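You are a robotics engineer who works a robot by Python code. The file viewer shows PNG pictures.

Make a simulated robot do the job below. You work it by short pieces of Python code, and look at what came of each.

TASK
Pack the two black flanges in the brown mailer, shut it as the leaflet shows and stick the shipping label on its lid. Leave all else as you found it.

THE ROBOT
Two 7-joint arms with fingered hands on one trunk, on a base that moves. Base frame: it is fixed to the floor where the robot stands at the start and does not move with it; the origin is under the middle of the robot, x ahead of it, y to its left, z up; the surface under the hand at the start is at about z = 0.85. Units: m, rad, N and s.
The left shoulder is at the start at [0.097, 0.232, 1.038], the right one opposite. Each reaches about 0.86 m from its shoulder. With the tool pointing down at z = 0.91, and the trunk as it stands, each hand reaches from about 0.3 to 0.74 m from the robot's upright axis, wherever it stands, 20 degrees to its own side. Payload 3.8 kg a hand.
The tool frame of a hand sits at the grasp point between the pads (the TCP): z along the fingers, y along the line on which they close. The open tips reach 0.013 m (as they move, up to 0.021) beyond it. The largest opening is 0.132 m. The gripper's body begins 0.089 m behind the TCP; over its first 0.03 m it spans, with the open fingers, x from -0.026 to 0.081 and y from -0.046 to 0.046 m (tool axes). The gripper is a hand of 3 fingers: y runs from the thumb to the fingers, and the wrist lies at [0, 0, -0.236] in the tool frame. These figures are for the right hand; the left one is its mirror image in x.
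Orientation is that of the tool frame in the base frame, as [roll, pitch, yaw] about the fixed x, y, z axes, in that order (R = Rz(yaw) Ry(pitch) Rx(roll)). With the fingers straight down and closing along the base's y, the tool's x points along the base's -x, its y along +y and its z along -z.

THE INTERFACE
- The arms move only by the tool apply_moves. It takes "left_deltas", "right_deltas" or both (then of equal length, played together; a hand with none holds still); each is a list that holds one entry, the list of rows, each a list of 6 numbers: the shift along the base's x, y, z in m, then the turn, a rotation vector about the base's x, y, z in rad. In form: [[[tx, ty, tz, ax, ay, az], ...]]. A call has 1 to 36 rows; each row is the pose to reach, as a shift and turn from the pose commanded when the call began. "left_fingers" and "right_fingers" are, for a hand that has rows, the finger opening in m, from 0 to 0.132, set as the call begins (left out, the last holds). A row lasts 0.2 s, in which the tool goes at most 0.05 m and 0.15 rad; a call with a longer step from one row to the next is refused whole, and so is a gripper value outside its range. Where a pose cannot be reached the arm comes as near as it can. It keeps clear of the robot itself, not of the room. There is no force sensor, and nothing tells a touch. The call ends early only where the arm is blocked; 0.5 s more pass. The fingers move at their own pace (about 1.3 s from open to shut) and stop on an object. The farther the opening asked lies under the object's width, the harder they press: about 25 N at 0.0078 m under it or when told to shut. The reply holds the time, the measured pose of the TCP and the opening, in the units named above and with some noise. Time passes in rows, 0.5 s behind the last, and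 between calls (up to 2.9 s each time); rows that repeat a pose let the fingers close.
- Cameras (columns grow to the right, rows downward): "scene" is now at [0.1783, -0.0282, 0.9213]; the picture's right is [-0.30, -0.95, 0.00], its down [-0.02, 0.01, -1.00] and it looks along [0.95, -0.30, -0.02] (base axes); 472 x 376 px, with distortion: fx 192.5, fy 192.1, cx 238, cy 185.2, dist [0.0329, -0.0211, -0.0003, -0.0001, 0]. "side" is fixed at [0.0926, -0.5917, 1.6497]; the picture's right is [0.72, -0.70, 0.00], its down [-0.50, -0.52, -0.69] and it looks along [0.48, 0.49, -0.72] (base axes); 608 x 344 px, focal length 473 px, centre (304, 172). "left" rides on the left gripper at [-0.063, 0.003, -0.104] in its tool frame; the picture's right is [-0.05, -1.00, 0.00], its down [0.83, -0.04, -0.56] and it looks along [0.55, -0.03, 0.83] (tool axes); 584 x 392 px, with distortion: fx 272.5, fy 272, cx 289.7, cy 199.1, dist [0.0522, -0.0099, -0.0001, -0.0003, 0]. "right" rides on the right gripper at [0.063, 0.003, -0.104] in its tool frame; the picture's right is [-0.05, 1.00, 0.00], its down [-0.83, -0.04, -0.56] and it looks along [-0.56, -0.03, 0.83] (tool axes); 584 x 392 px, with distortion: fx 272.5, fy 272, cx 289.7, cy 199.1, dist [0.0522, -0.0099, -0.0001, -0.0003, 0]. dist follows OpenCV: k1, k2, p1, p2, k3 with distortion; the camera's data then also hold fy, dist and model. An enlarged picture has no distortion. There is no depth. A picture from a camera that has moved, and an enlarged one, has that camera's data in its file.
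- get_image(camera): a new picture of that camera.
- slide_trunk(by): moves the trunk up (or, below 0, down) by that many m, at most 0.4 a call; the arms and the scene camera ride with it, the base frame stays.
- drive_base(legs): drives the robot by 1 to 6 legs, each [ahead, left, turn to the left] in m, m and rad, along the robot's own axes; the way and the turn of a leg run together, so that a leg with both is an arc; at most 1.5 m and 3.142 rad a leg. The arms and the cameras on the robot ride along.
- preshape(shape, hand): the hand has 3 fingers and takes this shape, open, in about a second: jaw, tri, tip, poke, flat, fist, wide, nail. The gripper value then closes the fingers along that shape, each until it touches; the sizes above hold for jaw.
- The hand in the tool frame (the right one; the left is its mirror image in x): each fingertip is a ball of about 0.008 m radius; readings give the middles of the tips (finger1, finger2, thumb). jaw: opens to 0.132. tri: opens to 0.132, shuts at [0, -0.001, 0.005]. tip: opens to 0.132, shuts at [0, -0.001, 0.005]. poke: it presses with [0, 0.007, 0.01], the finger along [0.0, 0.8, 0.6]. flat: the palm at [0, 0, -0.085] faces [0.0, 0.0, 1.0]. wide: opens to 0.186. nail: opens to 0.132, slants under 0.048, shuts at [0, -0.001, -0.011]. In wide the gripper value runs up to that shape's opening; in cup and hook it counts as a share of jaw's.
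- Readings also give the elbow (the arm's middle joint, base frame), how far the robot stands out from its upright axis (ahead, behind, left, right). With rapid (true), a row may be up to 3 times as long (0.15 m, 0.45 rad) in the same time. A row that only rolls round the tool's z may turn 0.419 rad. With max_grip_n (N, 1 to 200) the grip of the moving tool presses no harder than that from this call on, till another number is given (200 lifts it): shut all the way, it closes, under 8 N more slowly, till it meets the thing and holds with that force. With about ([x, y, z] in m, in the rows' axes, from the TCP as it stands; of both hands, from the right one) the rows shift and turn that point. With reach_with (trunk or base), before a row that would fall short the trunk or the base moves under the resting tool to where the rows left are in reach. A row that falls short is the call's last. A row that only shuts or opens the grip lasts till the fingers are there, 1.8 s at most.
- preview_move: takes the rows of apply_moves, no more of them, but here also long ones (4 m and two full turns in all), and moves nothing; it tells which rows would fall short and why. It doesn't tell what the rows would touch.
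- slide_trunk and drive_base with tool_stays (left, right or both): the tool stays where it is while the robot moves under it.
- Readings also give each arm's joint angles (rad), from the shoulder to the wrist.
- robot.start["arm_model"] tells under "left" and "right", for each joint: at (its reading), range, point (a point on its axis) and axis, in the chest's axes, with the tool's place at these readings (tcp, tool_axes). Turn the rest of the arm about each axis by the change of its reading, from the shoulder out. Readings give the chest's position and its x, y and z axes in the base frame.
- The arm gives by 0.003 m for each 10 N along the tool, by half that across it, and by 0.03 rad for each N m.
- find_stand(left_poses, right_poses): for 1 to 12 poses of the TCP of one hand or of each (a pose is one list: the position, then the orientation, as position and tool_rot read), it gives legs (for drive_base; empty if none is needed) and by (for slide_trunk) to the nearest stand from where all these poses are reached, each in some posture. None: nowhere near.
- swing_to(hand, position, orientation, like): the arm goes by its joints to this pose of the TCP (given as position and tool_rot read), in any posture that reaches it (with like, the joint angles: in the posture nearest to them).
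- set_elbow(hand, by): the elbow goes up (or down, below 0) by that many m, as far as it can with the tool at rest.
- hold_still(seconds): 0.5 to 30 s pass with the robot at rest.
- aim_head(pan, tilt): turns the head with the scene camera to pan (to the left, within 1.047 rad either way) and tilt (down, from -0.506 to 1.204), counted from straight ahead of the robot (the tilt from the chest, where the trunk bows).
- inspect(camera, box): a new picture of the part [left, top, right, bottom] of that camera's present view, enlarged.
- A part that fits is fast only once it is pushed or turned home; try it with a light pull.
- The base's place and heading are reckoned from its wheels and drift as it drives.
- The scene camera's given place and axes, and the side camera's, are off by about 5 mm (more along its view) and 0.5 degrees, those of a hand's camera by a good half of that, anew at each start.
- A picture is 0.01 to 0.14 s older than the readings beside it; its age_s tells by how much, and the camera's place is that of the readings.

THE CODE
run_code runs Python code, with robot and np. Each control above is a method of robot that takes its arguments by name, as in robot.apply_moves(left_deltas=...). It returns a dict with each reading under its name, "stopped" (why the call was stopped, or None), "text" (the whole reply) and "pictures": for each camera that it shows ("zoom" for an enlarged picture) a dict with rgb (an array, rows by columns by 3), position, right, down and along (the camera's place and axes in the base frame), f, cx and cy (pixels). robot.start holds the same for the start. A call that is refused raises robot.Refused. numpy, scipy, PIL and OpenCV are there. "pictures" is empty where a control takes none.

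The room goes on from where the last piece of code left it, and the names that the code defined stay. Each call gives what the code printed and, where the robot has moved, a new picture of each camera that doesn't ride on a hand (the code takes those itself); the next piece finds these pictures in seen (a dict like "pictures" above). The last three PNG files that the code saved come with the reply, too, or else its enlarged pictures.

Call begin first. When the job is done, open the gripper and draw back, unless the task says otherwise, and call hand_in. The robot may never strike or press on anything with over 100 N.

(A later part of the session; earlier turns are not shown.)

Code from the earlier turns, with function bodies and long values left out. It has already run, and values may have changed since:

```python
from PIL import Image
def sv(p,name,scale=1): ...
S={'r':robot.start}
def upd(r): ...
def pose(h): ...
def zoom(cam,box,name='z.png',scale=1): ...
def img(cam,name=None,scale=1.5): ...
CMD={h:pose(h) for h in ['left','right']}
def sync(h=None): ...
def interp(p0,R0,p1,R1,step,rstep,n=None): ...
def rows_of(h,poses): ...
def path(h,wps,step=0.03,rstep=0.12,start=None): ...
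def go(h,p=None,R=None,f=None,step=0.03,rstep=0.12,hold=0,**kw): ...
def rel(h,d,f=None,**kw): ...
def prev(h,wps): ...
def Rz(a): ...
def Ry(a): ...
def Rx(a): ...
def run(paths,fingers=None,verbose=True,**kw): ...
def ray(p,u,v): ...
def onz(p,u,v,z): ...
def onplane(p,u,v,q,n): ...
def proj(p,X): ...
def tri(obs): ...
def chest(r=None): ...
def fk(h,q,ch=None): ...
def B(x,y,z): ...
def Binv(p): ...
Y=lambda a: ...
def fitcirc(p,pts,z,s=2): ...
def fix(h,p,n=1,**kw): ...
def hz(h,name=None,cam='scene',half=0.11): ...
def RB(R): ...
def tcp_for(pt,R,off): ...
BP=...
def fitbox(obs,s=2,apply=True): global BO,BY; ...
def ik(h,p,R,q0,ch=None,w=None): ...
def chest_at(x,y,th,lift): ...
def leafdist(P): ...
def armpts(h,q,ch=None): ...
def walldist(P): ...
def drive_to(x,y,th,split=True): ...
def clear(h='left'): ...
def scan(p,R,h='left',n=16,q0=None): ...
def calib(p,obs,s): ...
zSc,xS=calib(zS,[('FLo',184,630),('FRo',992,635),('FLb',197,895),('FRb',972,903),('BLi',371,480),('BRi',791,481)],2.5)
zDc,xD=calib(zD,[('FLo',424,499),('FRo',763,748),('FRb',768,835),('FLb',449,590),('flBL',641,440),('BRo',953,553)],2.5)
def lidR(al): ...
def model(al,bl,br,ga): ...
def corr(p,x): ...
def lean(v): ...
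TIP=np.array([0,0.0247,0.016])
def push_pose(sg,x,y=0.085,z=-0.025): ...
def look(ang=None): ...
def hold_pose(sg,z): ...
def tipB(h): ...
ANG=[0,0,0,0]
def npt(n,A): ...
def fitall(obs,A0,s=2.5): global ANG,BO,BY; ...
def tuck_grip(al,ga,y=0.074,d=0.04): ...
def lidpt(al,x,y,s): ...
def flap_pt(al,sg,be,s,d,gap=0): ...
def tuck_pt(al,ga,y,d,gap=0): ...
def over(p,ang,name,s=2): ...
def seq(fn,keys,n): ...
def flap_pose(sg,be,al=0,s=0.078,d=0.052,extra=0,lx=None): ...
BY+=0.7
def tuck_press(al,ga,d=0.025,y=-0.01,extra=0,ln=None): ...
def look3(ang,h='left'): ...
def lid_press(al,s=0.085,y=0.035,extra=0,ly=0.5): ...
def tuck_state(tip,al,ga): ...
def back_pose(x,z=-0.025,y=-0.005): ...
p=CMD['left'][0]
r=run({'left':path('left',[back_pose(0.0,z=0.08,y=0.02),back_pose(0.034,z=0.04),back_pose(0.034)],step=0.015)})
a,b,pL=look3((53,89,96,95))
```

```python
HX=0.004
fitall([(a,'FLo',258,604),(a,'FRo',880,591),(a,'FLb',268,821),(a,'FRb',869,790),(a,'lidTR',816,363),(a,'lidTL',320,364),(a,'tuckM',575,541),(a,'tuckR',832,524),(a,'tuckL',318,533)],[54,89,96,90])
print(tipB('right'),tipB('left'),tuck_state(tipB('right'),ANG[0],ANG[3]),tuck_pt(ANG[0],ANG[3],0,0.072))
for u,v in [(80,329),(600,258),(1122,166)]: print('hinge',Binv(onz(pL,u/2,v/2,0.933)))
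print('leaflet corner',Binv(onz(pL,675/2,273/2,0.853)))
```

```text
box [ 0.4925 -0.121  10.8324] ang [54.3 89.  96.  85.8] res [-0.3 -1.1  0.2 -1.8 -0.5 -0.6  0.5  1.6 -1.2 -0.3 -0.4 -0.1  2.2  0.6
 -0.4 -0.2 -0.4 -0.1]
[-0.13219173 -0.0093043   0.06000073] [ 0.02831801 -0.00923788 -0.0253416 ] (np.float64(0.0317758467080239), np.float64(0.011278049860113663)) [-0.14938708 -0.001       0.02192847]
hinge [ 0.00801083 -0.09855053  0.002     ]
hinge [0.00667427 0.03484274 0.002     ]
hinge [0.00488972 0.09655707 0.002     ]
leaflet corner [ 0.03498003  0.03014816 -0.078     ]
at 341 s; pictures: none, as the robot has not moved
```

```python
def relB(d,n):
    return {h:interp(*CMD[h],CMD[h][0]+Rz(BY).apply(v),CMD[h][1],1,1,n=n) for h,v in d.items()}
r=run(relB({'left':[-0.012,0,0],'right':[0,0,-0.007]},8))
BO=B(-0.007,0,0); HX=0.001
print(tipB('right'),tipB('left'),r['right_fingertips'])
a,b,pR=look3((54,89,96,104),'right')
```

```text
left at [ 0.5159 -0.0973  0.9147] err mm [ 1.2 -1.1  0.9] rot err [-0.003 -0.007  0.004] open 0.0 q [2.091, 0.661, -1.878, 1.1, -0.782, 1.121, 2.0]
right at [ 0.3737 -0.1546  1.0123] err mm [-1.5 -0.2  2.1] rot err [-0.003  0.003 -0.   ] open 0.0 q [2.272, 0.801, -1.566, 2.255, -1.913, 1.438, 1.955]
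[-0.12568861 -0.01058012  0.05352015] [ 0.02663941 -0.00841289 -0.02404189] [[0.0117, 0.023, 0.0163], [-0.0118, 0.022, 0.0161], [-0.0004, 0.022, 0.0015]]
at 343 s; pictures: scene, side, c.png, a.png, b.png
```

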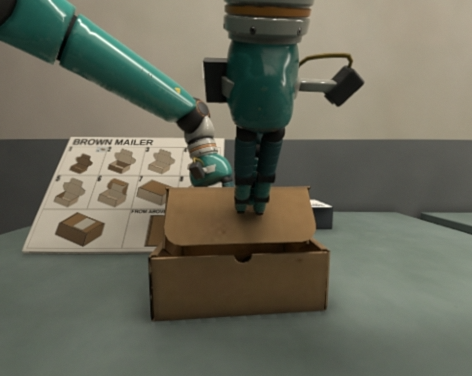

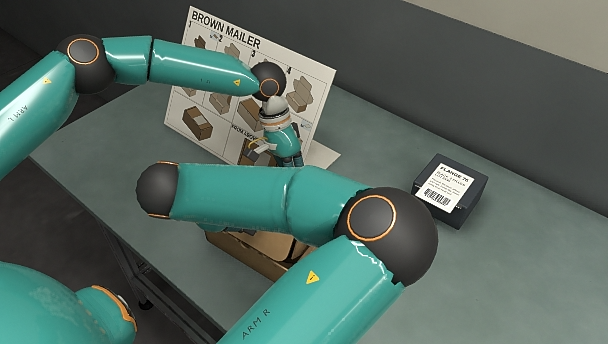

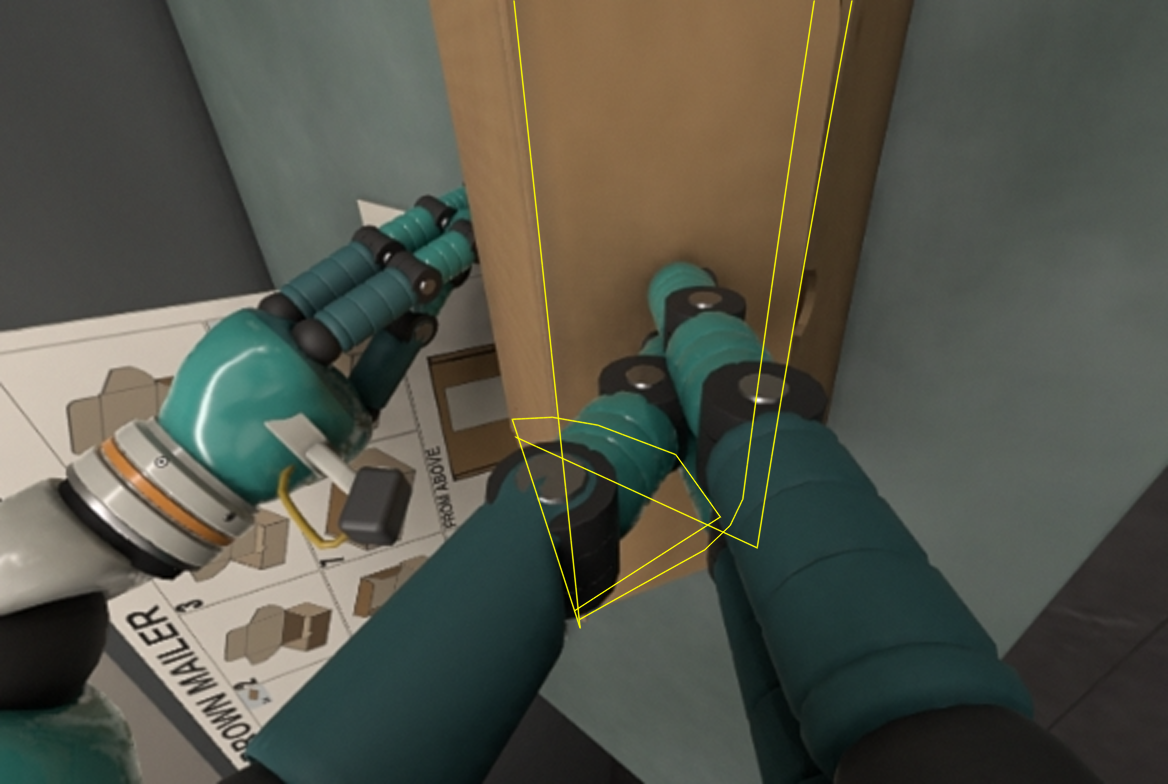

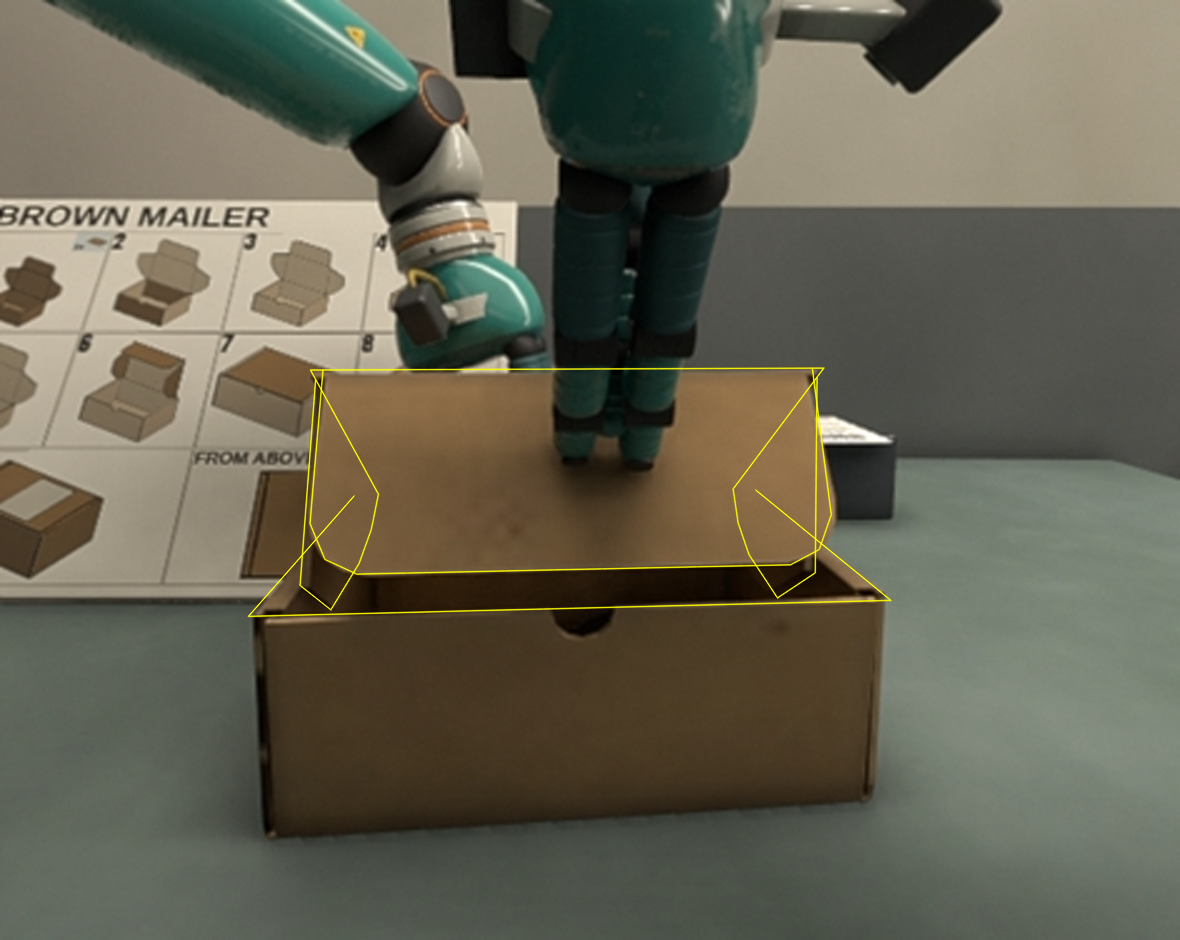

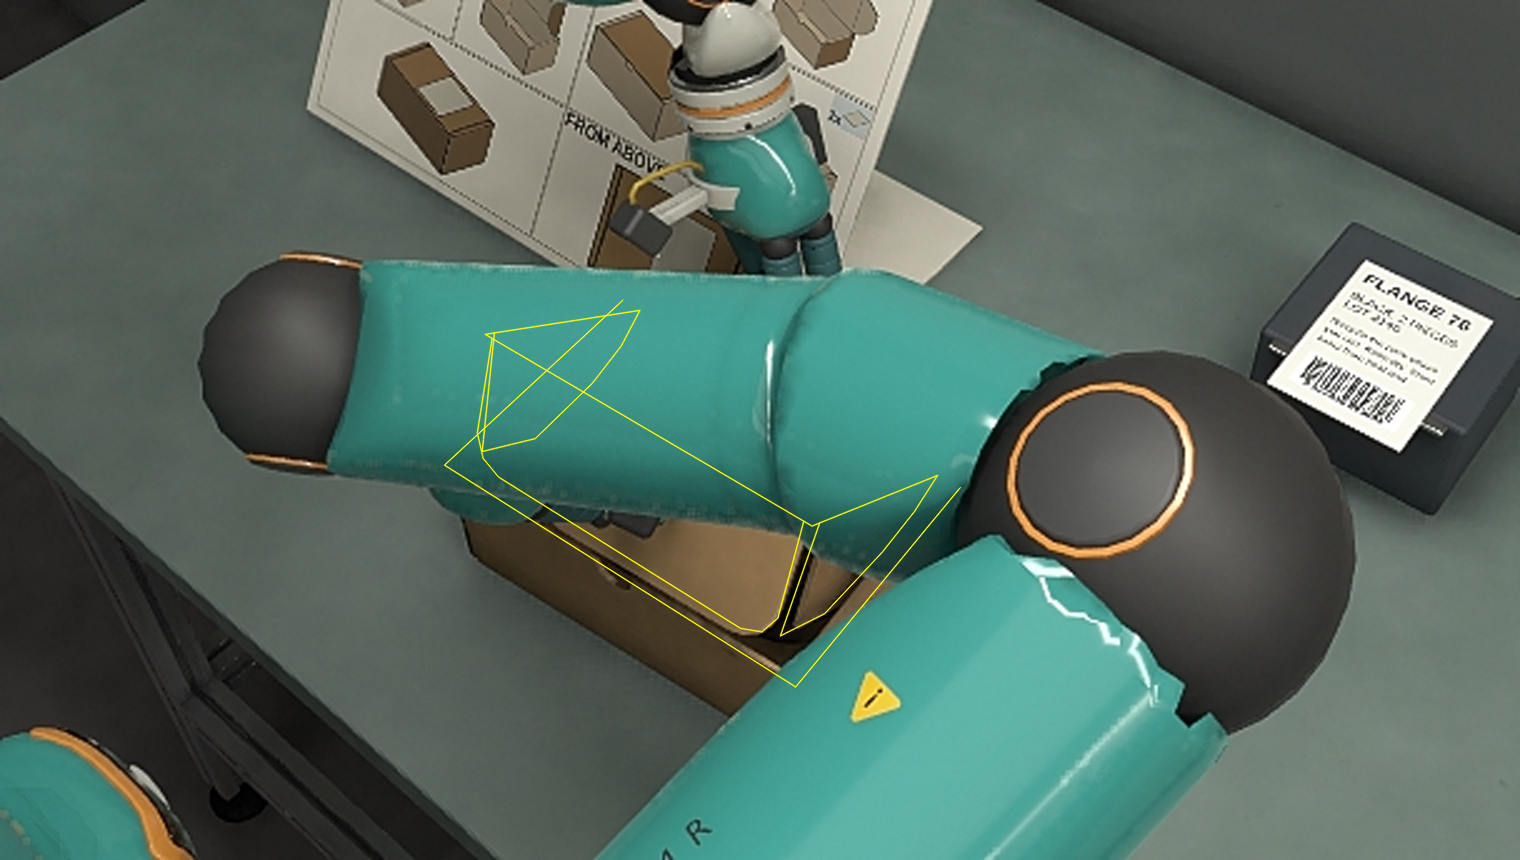

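```python
r=run(relB({'left':[-0.007,0,0],'right':[0.0,0,-0.003]},5))
BO=B(-0.003,0,0)
print(tipB('right'),tipB('left'),r['right_fingertips'])
a,b,pR=look3(None,'right')
zb=corr(robot.inspect(camera='side',box=[225,220,305,290])['pictures']['zoom'],xD); sv(zb,'b.png',2.5)
```

```text
left at [ 0.5093 -0.0984  0.9158] err mm [ 1.4 -0.9  2. ] rot err [-0.002 -0.007  0.006] open 0.0 q [2.101, 0.681, -1.885, 1.154, -0.791, 1.098, 2.025]
right at [ 0.3715 -0.1536  1.0107] err mm [-3.7  0.8  3.5] rot err [-0.003  0.003 -0.   ] open 0.0 q [2.267, 0.796, -1.567, 2.258, -1.92, 1.44, 1.962]
[-0.12466147 -0.00918448  0.05192015] [ 0.02300669 -0.00826094 -0.02297027] [[0.0117, 0.023, 0.0163], [-0.0118, 0.022, 0.0161], [-0.0004, 0.022, 0.0015]]
at 345 s; pictures: scene, side, c.png, a.png, b.png
```

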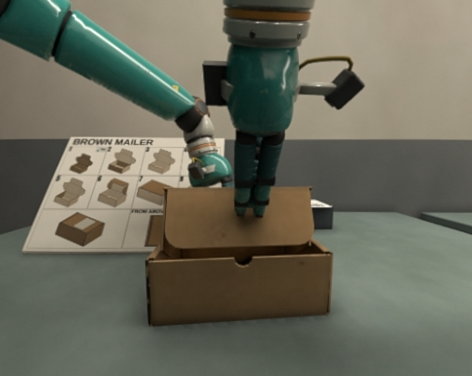

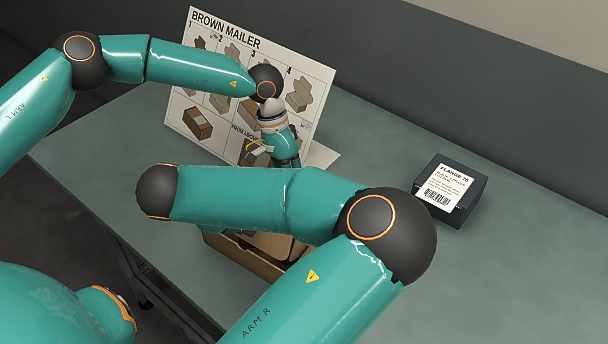

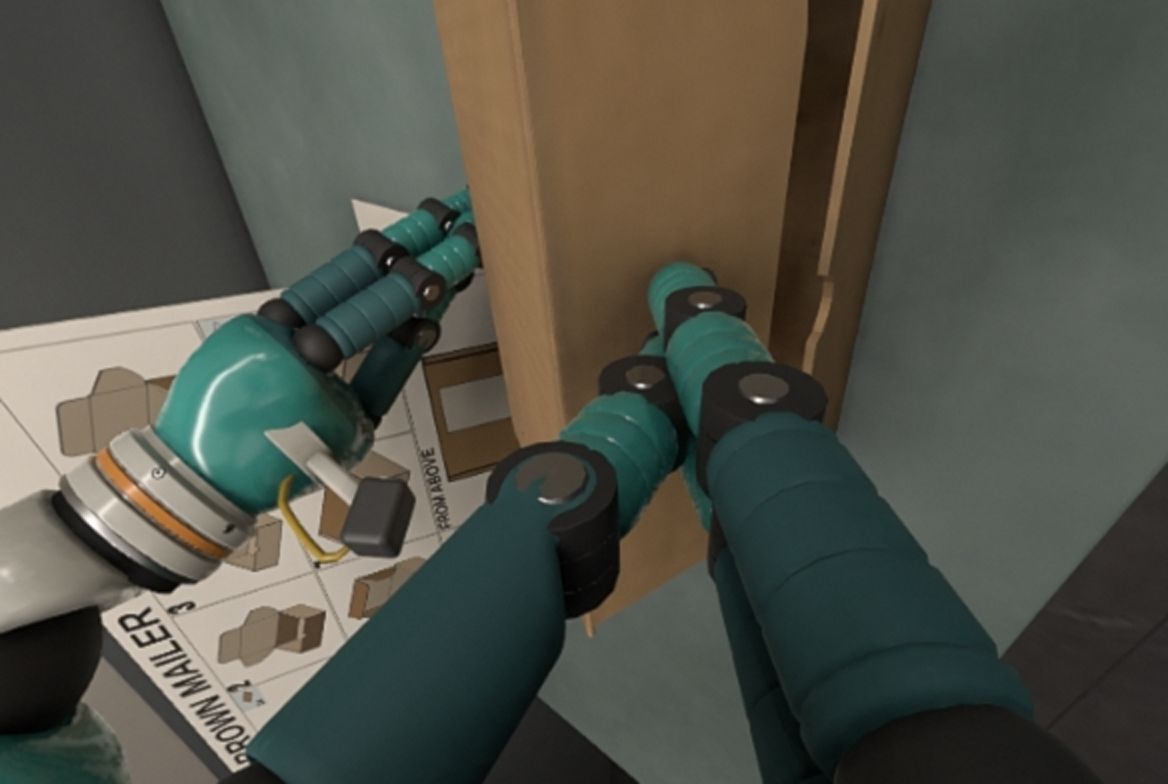

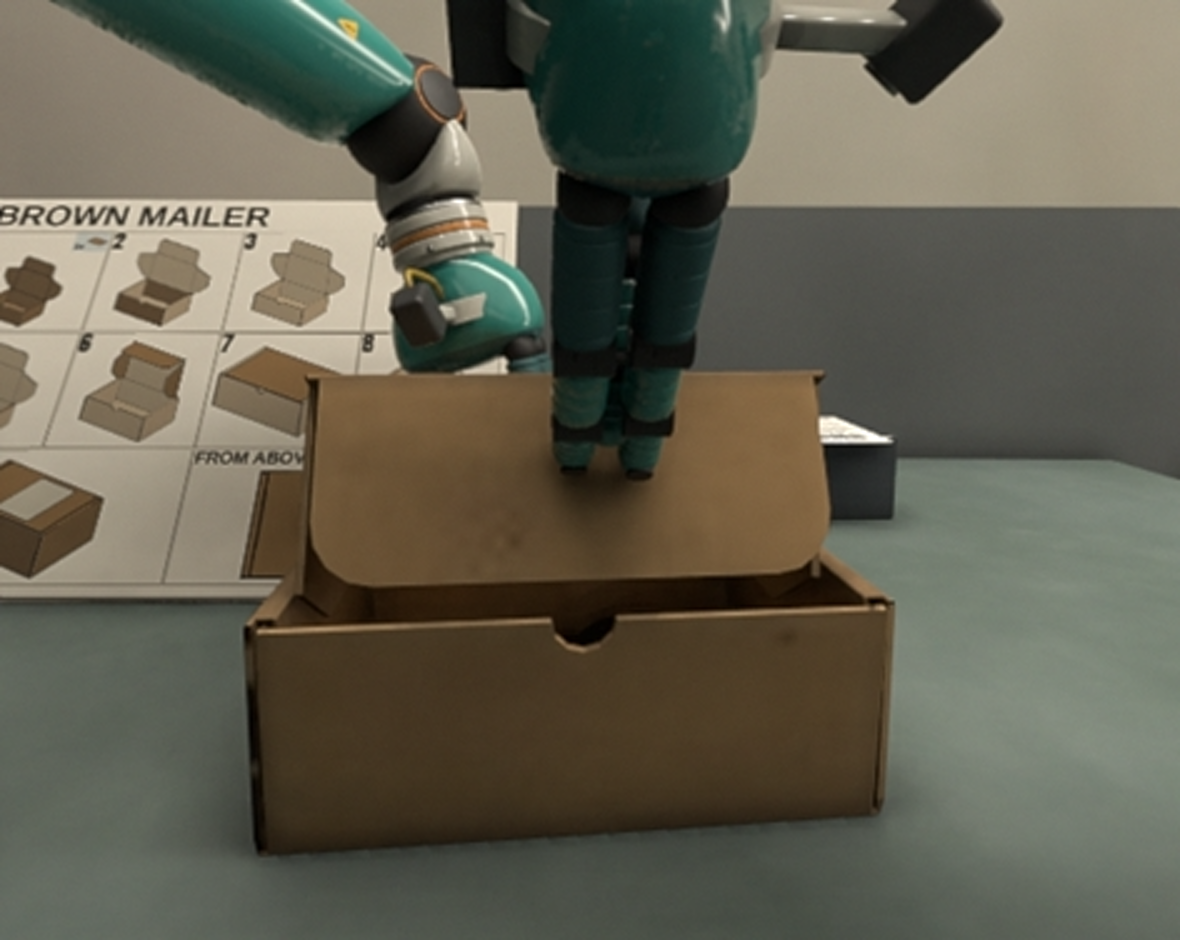

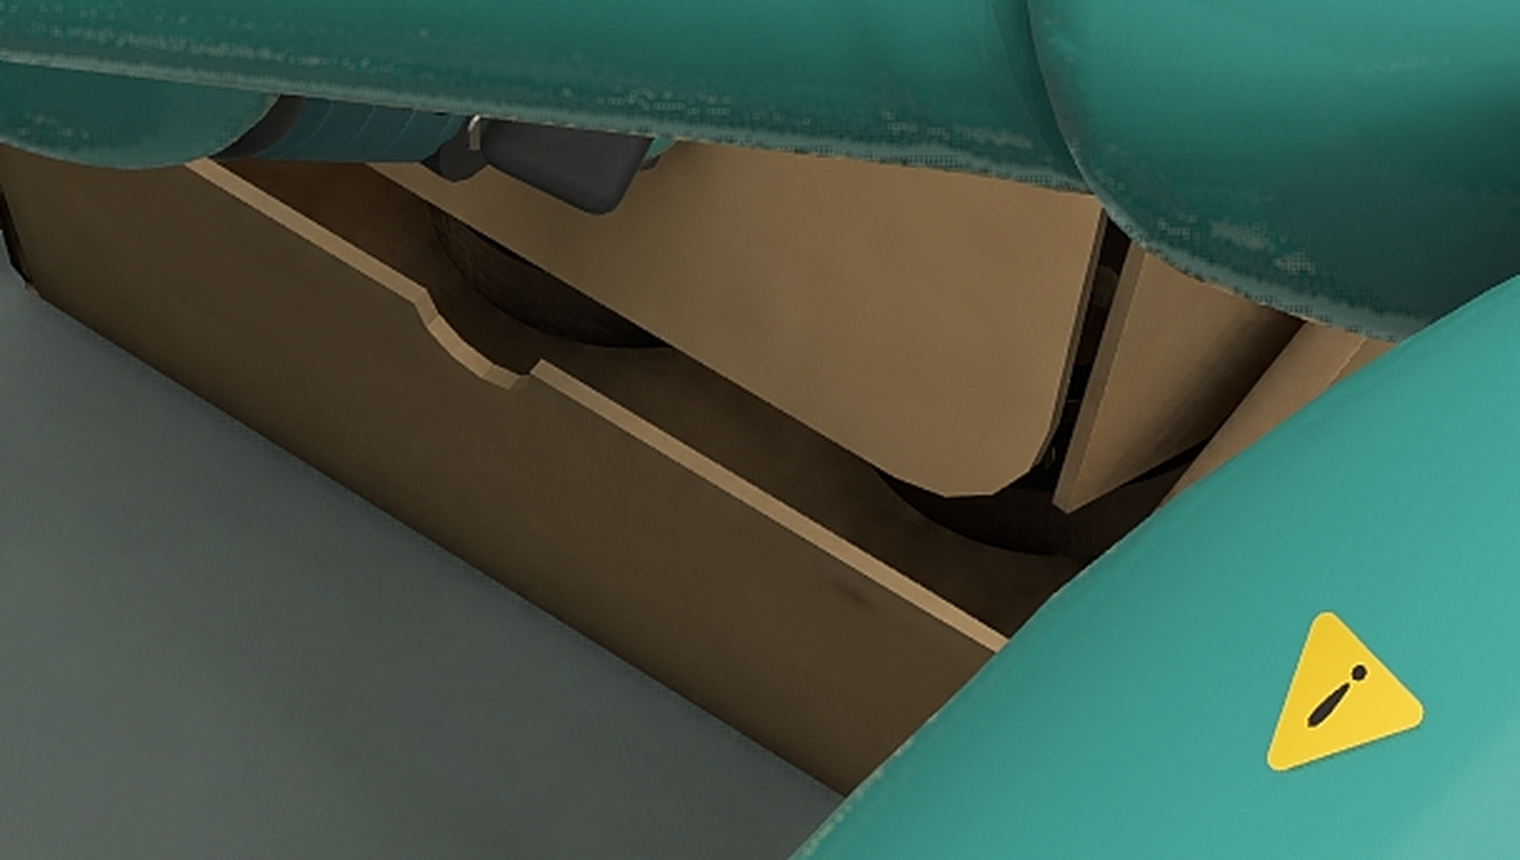

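```python
fitall([(a,'FLo',243,628),(a,'FRo',895,602),(a,'FLb',254,854),(a,'FRb',884,812),(a,'lidTR',825,372),(a,'lidTL',305,378),(a,'tuckM',574,583),(a,'tuckR',815,560),(a,'tuckL',326,572),(zb,'tuckR',1030,470),(zb,'FLb',28,290)],[54,89,96,108])
print(tipB('right'),tuck_state(tipB('right'),ANG[0],ANG[3]),tuck_pt(ANG[0],ANG[3],0,0.072))
def arc_right(dal,dr=0,n=6,dln=0):
    p,R=CMD['right']; t=Binv(p+R.apply(TIP))-[HX,0,0]; out=[]
    rad=np.hypot(t[0],t[2])
    for i in range(1,n+1):
        f=i/n; q=Ry(-dal*f).apply(t); k=(rad+dr*f)/rad; q=np.array([q[0]*k,q[1],q[2]*k])+[HX,0,0]
        Rn=Rz(BY)*Ry(-dln*f)*Rz(-BY)*R
        out.append((tcp_for(B(*q),Rn,TIP),Rn))
    return out
r=run({'right':arc_right(9,0,6,3)})
print(tipB('right'),tipB('left'),r['right_fingertips'])
a,b,pR=look3(None,'right')
zb=corr(robot.inspect(camera='side',box=[225,220,305,290])['pictures']['zoom'],xD); sv(zb,'b.png',2)
```

```text
box [ 0.4826 -0.1201 12.8189] ang [ 55.5  89.   96.  112.8] res [ 1.6 -1.3 -0.3 -1.5  1.3  0.5 -0.3 -0.8  0.8  1.2  0.7  0.6  2.5 -2.1
 -1.8 -1.8  2.9 -0.1  0.1  1.5 -4.7 -2.5]
[-0.12549368 -0.00761878  0.05192015] (np.float64(0.026040030373545277), np.float64(0.01270435368083579)) [-0.12242917 -0.001       0.00433519]
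right at [ 0.3652 -0.1567  0.9912] err mm [-2.6 -0.6  3.4] rot err [-0.001  0.009  0.006] open 0.0 q [2.234, 0.761, -1.604, 2.316, -2.032, 1.473, 2.059]
[-0.13100607 -0.00921973  0.0319945 ] [ 0.02184653 -0.01185022 -0.02287027] [[0.0117, 0.023, 0.0163], [-0.0118, 0.022, 0.0161], [-0.0004, 0.022, 0.0015]]
at 346 s; pictures: scene, side, c.png, a.png, b.png
```

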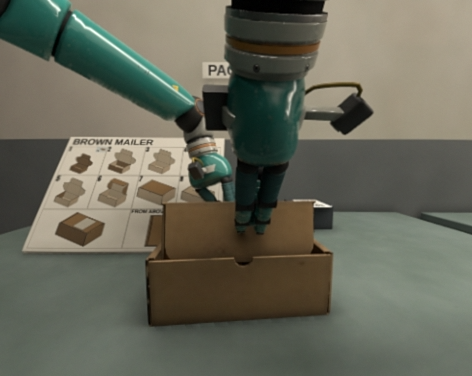

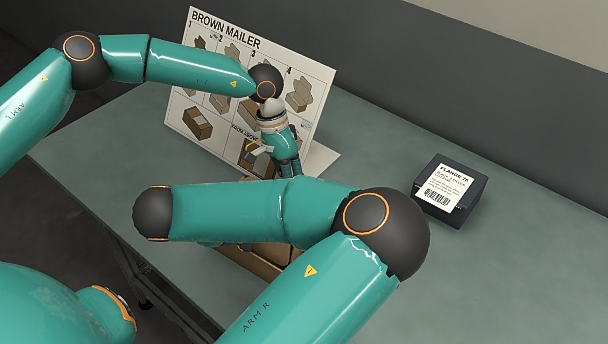

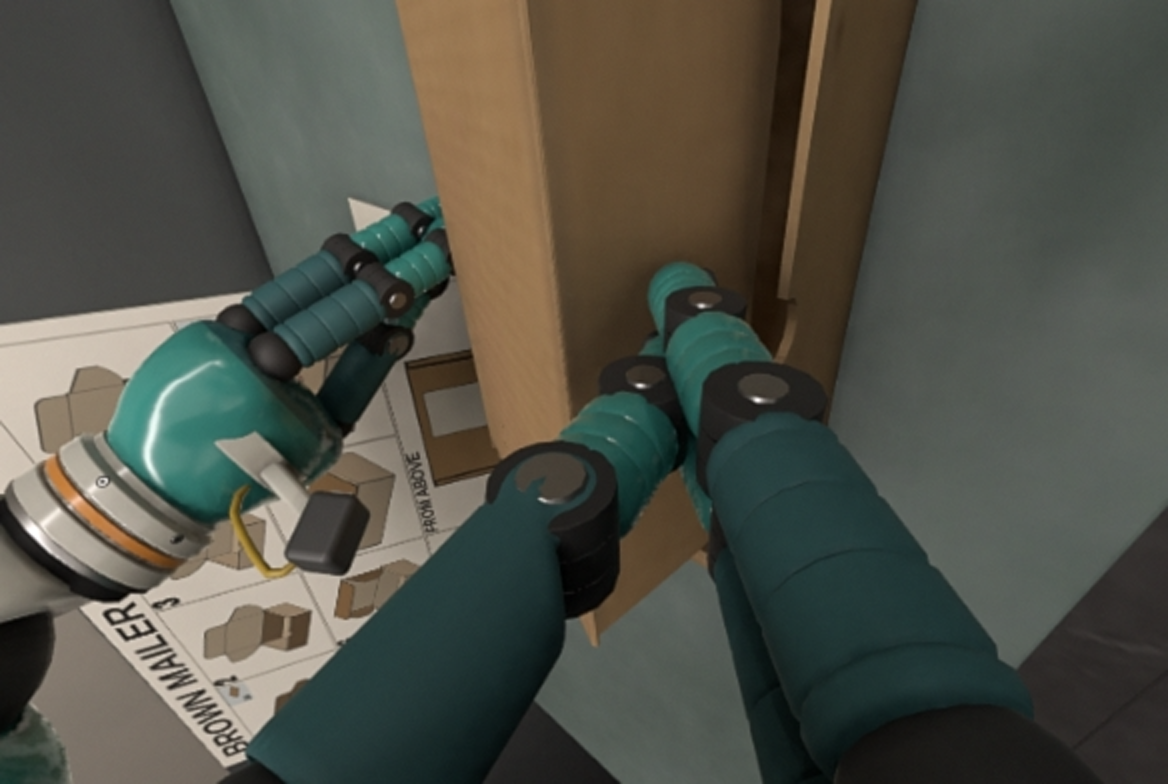

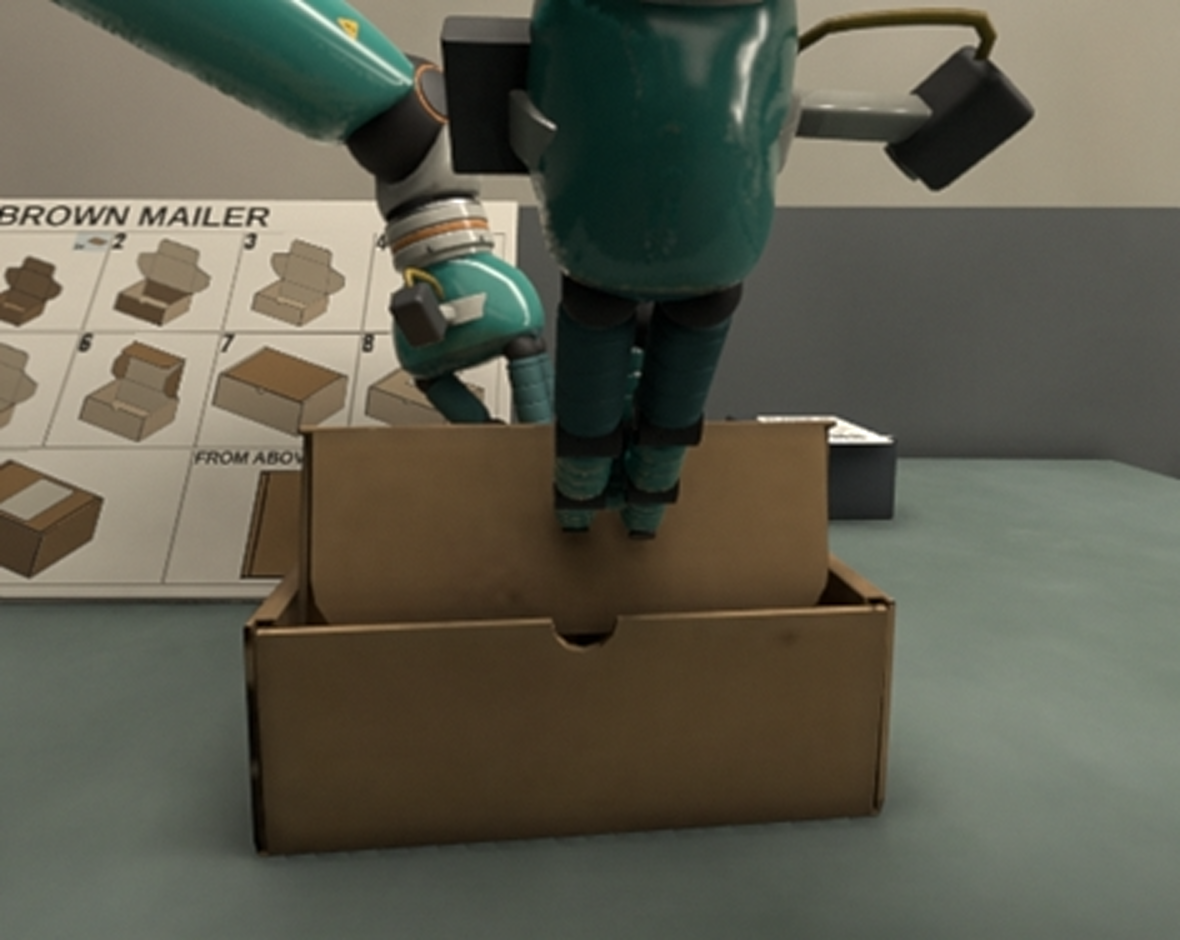

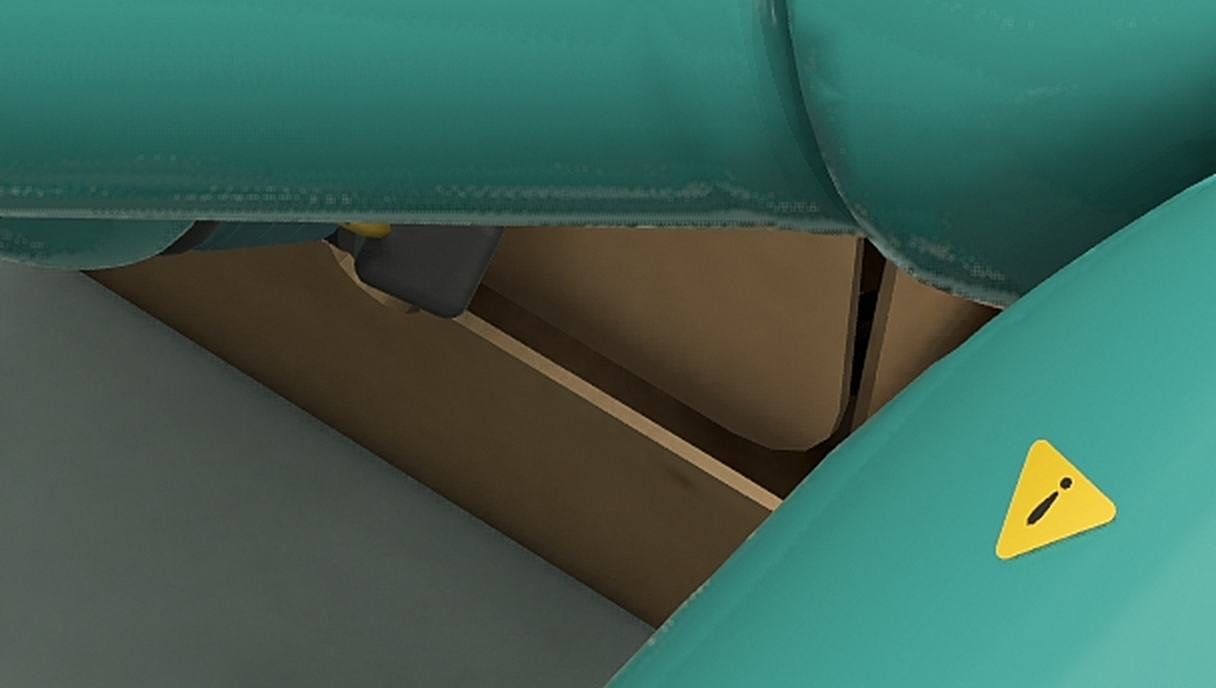

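```python
r=run({'right':arc_right(7,0.002,5,2)})
print(tipB('right'),tipB('left'))
a,b=look(None); Image.open('a.png').save('c.png')
r=run(relB({'right':[-0.010,0,0.001]},5))
print(tipB('right'),tipB('left'))
a=corr(robot.inspect(camera='scene',box=[110,80,380,350])['pictures']['zoom'],xS); over(a,(70,89,96,104),'a.png',2.5)
pR=img('right','b.png',2)
```

```text
right at [ 0.3595 -0.1573  0.9745] err mm [-3.   0.   2.2] rot err [-0.002  0.007  0.004] open 0.0 q [2.248, 0.73, -1.648, 2.358, -2.098, 1.501, 2.145]
[-0.13564684 -0.00854218  0.01500323] [ 0.0199086  -0.01087175 -0.0244553 ]
right at [ 0.3522 -0.1592  0.9761] err mm [-0.5  0.4  2.8] rot err [-0.004  0.002  0.003] open 0.0 q [2.25, 0.721, -1.641, 2.384, -2.094, 1.525, 2.175]
[-0.14307609 -0.00885856  0.01657385] [ 0.01902526 -0.01314119 -0.02576998]
at 349 s; pictures: scene, side, c.png, a.png, b.png
```

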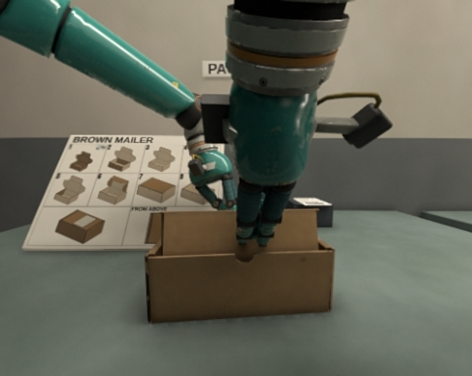

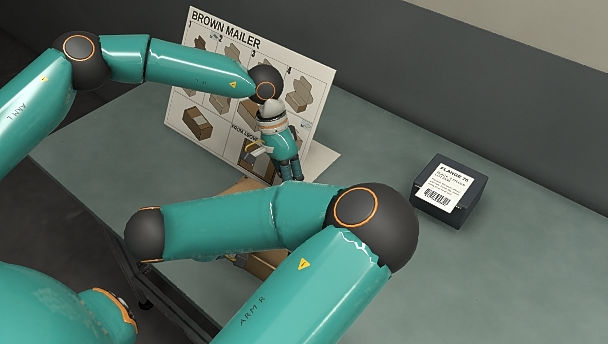

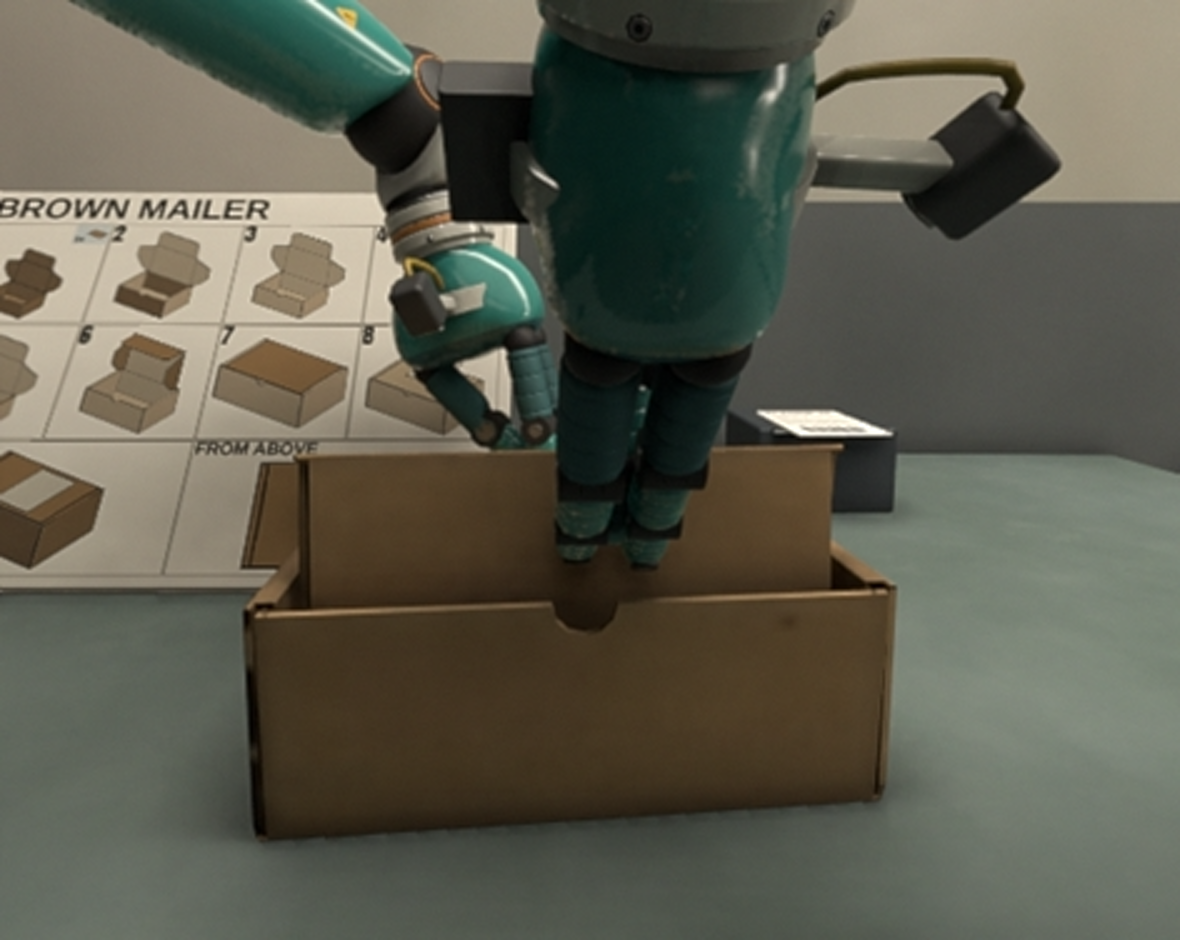

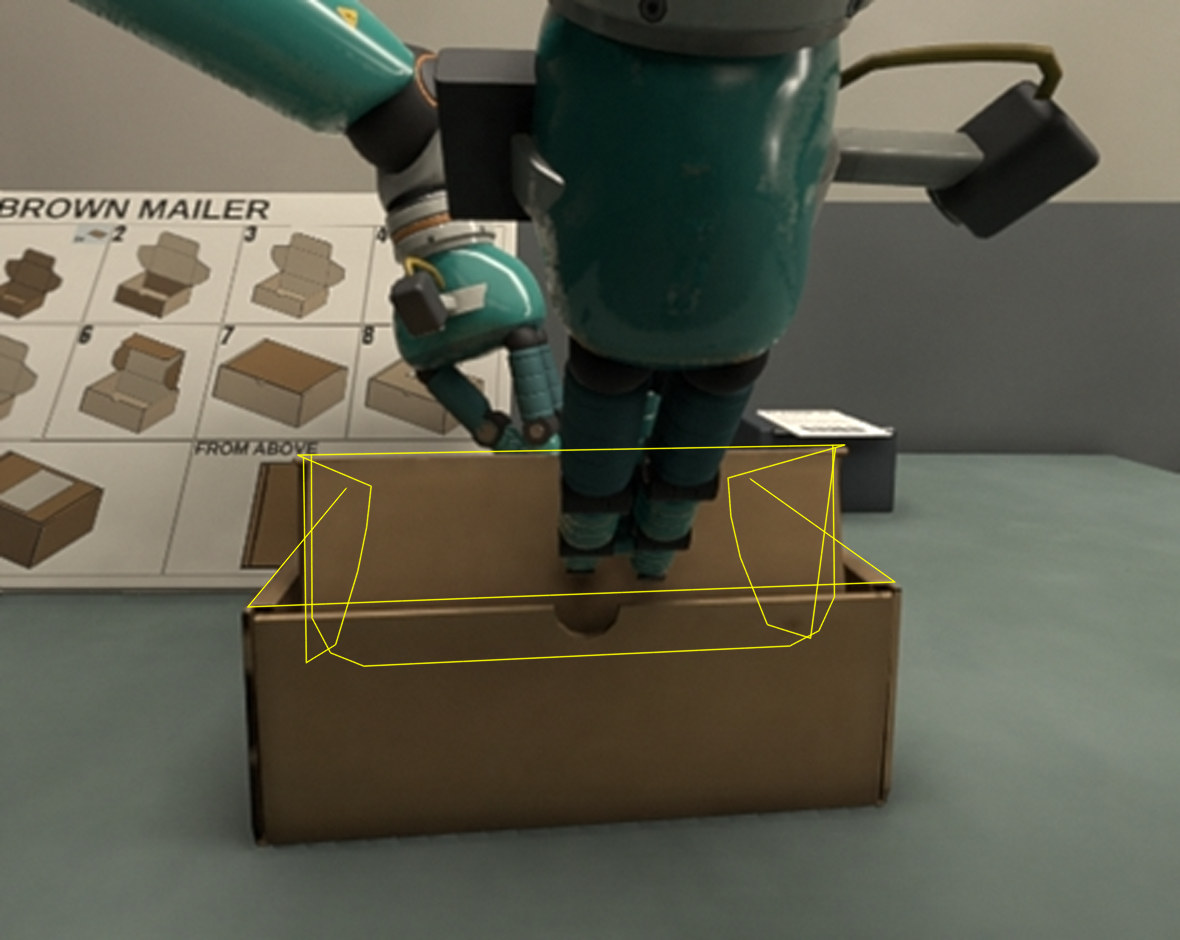

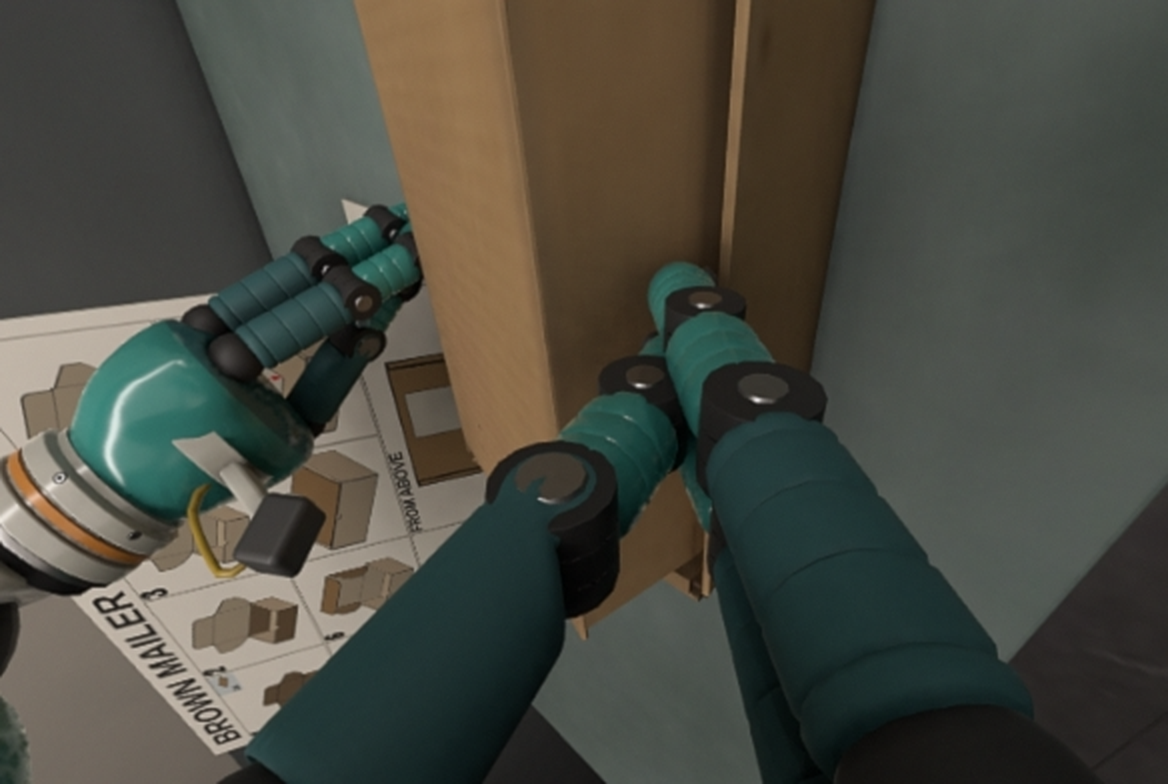

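```python
print(BO,BY,HX,BP,ANG)
print(tipB('left'),tipB('right'))
look(None)
```

```text
[ 0.48261723 -0.12006238  0.931     ] 12.818879708789941 0.001 {'FRo': (-0.1372, -0.1105, -0.001), 'FLo': (-0.1372, 0.1085, -0.001), 'BRo': (0.002, -0.1105, -0.001), 'BLo': (0.002, 0.1085, -0.001), 'flBL': (0.0005, 0.099, -0.079), 'flBR': (0.0005, -0.101, -0.079), 'FLi': (-0.133, 0.099, -0.001), 'FRi': (-0.133, -0.101, -0.001), 'BRi': (0.0005, -0.101, -0.001), 'BLi': (0.0005, 0.099, -0.001), 'FRb': (-0.1372, -0.1105, -0.081), 'FLb': (-0.1372, 0.1085, -0.081)} [np.float64(55.4702652672603), np.float64(89.0), np.float64(96.0), np.float64(112.76256861786975)]
[ 0.01902526 -0.01314119 -0.02576998] [-0.14307609 -0.00885856  0.01657385]
at 349 s; pictures: a.png, b.png
```

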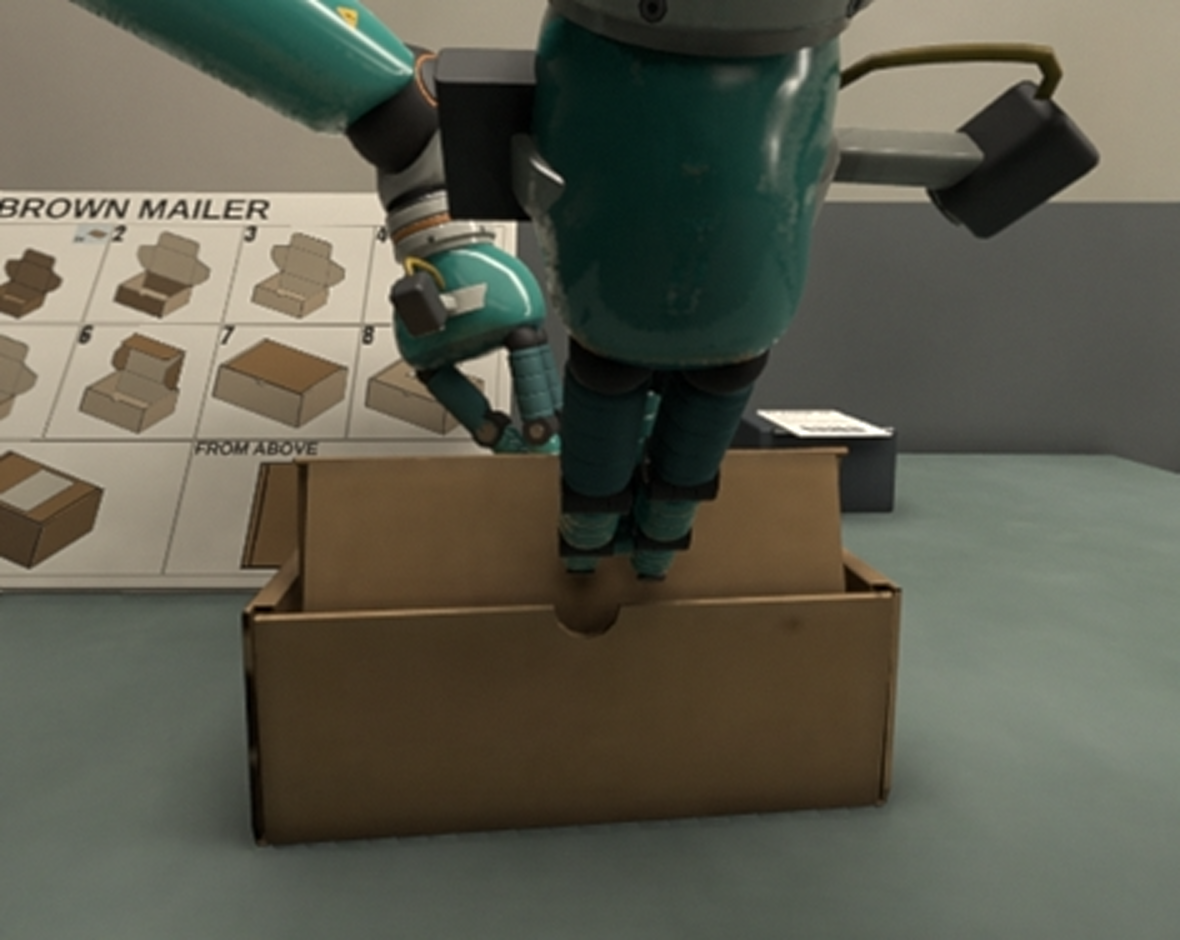

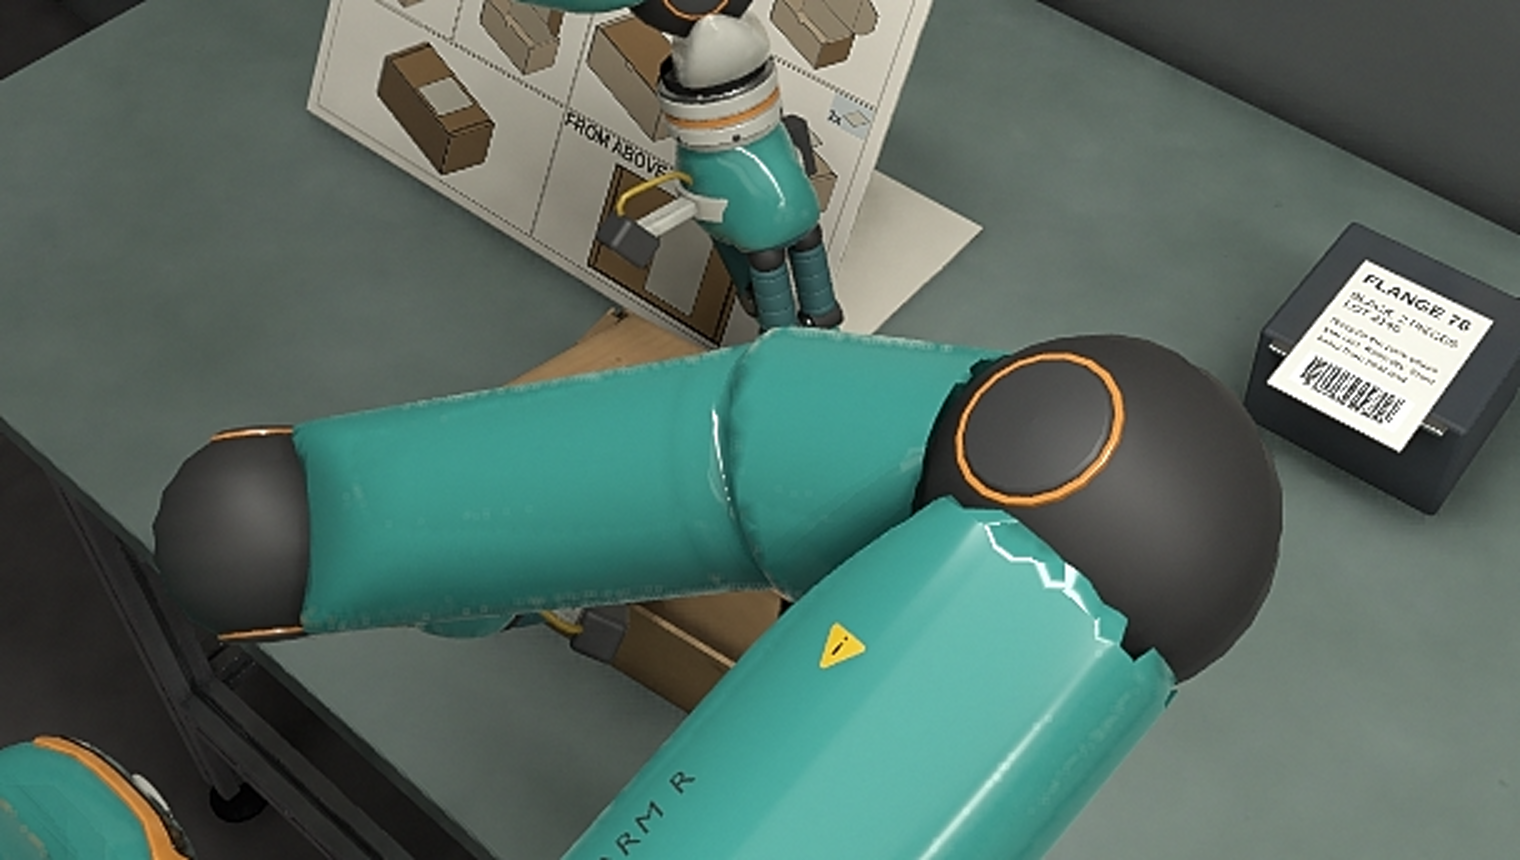

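```python
print(S['r']['text'])
for h in ('left','right'):
    p,R=pose(h); print(h,Binv(p).round(3),(Rz(-BY)*R).as_matrix().round(2))
p,R=lid_press(70); print(Binv(p).round(3),(Rz(-BY)*R).as_matrix().round(2))
```

```text
clock: 349.1
left_position: [0.5068, -0.1004, 0.913]
left_tool_rot: [2.834, 0.014, -0.092]
left_opening: 0.0
left_shape: flat
left_fingertips: [[-0.0115, 0.023, 0.0161], [0.0129, 0.0224, 0.0155], [-0.0009, 0.0215, 0.0025]]
left_joint angles: [2.124, 0.695, -1.885, 1.176, -0.794, 1.1, 2.035]
left_elbow: [0.2755, 0.1301, 1.2222]
right_position: [0.3522, -0.1592, 0.9761]
right_tool_rot: [-2.394, 0.001, -1.394]
right_opening: 0.0
right_shape: flat
right_fingertips: [[0.0117, 0.023, 0.0163], [-0.0118, 0.022, 0.0161], [-0.0004, 0.022, 0.0015]]
right_joint angles: [2.25, 0.721, -1.641, 2.384, -2.094, 1.525, 2.175]
right_elbow: [0.3251, -0.4264, 1.2709]
right joints allow a turn about the tool's z of: [1.047, -5.585]
trunk travel left (down, up): [-0.427, 0.054]
robot x, y, heading: [-0.066, -0.1956, 0.115]
stands out: [0.653, 0.28, 0.361, 0.352]
chest position: [-0.0454, -0.1925, 1.1306]
chest axes: [[0.9353, 0.11, -0.3363], [-0.1168, 0.9932, 0.0], [0.334, 0.0393, 0.9418]]
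head pan, tilt: [0.002, 0.099]
left [ 0.028  0.014 -0.018] [[ 0.95 -0.29 -0.11]
 [-0.31 -0.91 -0.28]
 [-0.01  0.3  -0.95]]
right [-0.136 -0.009  0.045] [[-0.05 -0.73  0.68]
 [-1.    0.04 -0.03]
 [-0.   -0.68 -0.73]]
[-0.065  0.062  0.046] [[ 0.94 -0.32 -0.09]
 [-0.33 -0.83 -0.45]
 [ 0.07  0.45 -0.89]]
at 349 s; pictures: none, as the robot has not moved
```

```python
w=[back_pose(0.024,-0.02,-0.015), back_pose(0.024,0.055,-0.015), lid_press(70,extra=0.025), lid_press(70,extra=0.006)]
run({'left':path('left',w,0.02)})
print(tipB('left'))
a,b,c=look3(None,'left')
```

```text
left at [ 0.4074 -0.0759  0.9833] err mm [-0.6 -2.2  0.7] rot err [-0.001  0.002  0.004] open 0.0 q [2.248, 1.121, -1.848, 1.789, -0.833, 0.909, 2.161]
[-0.0727912   0.03198846  0.04915782]
at 352 s; pictures: scene, side, c.png, a.png, b.png
```

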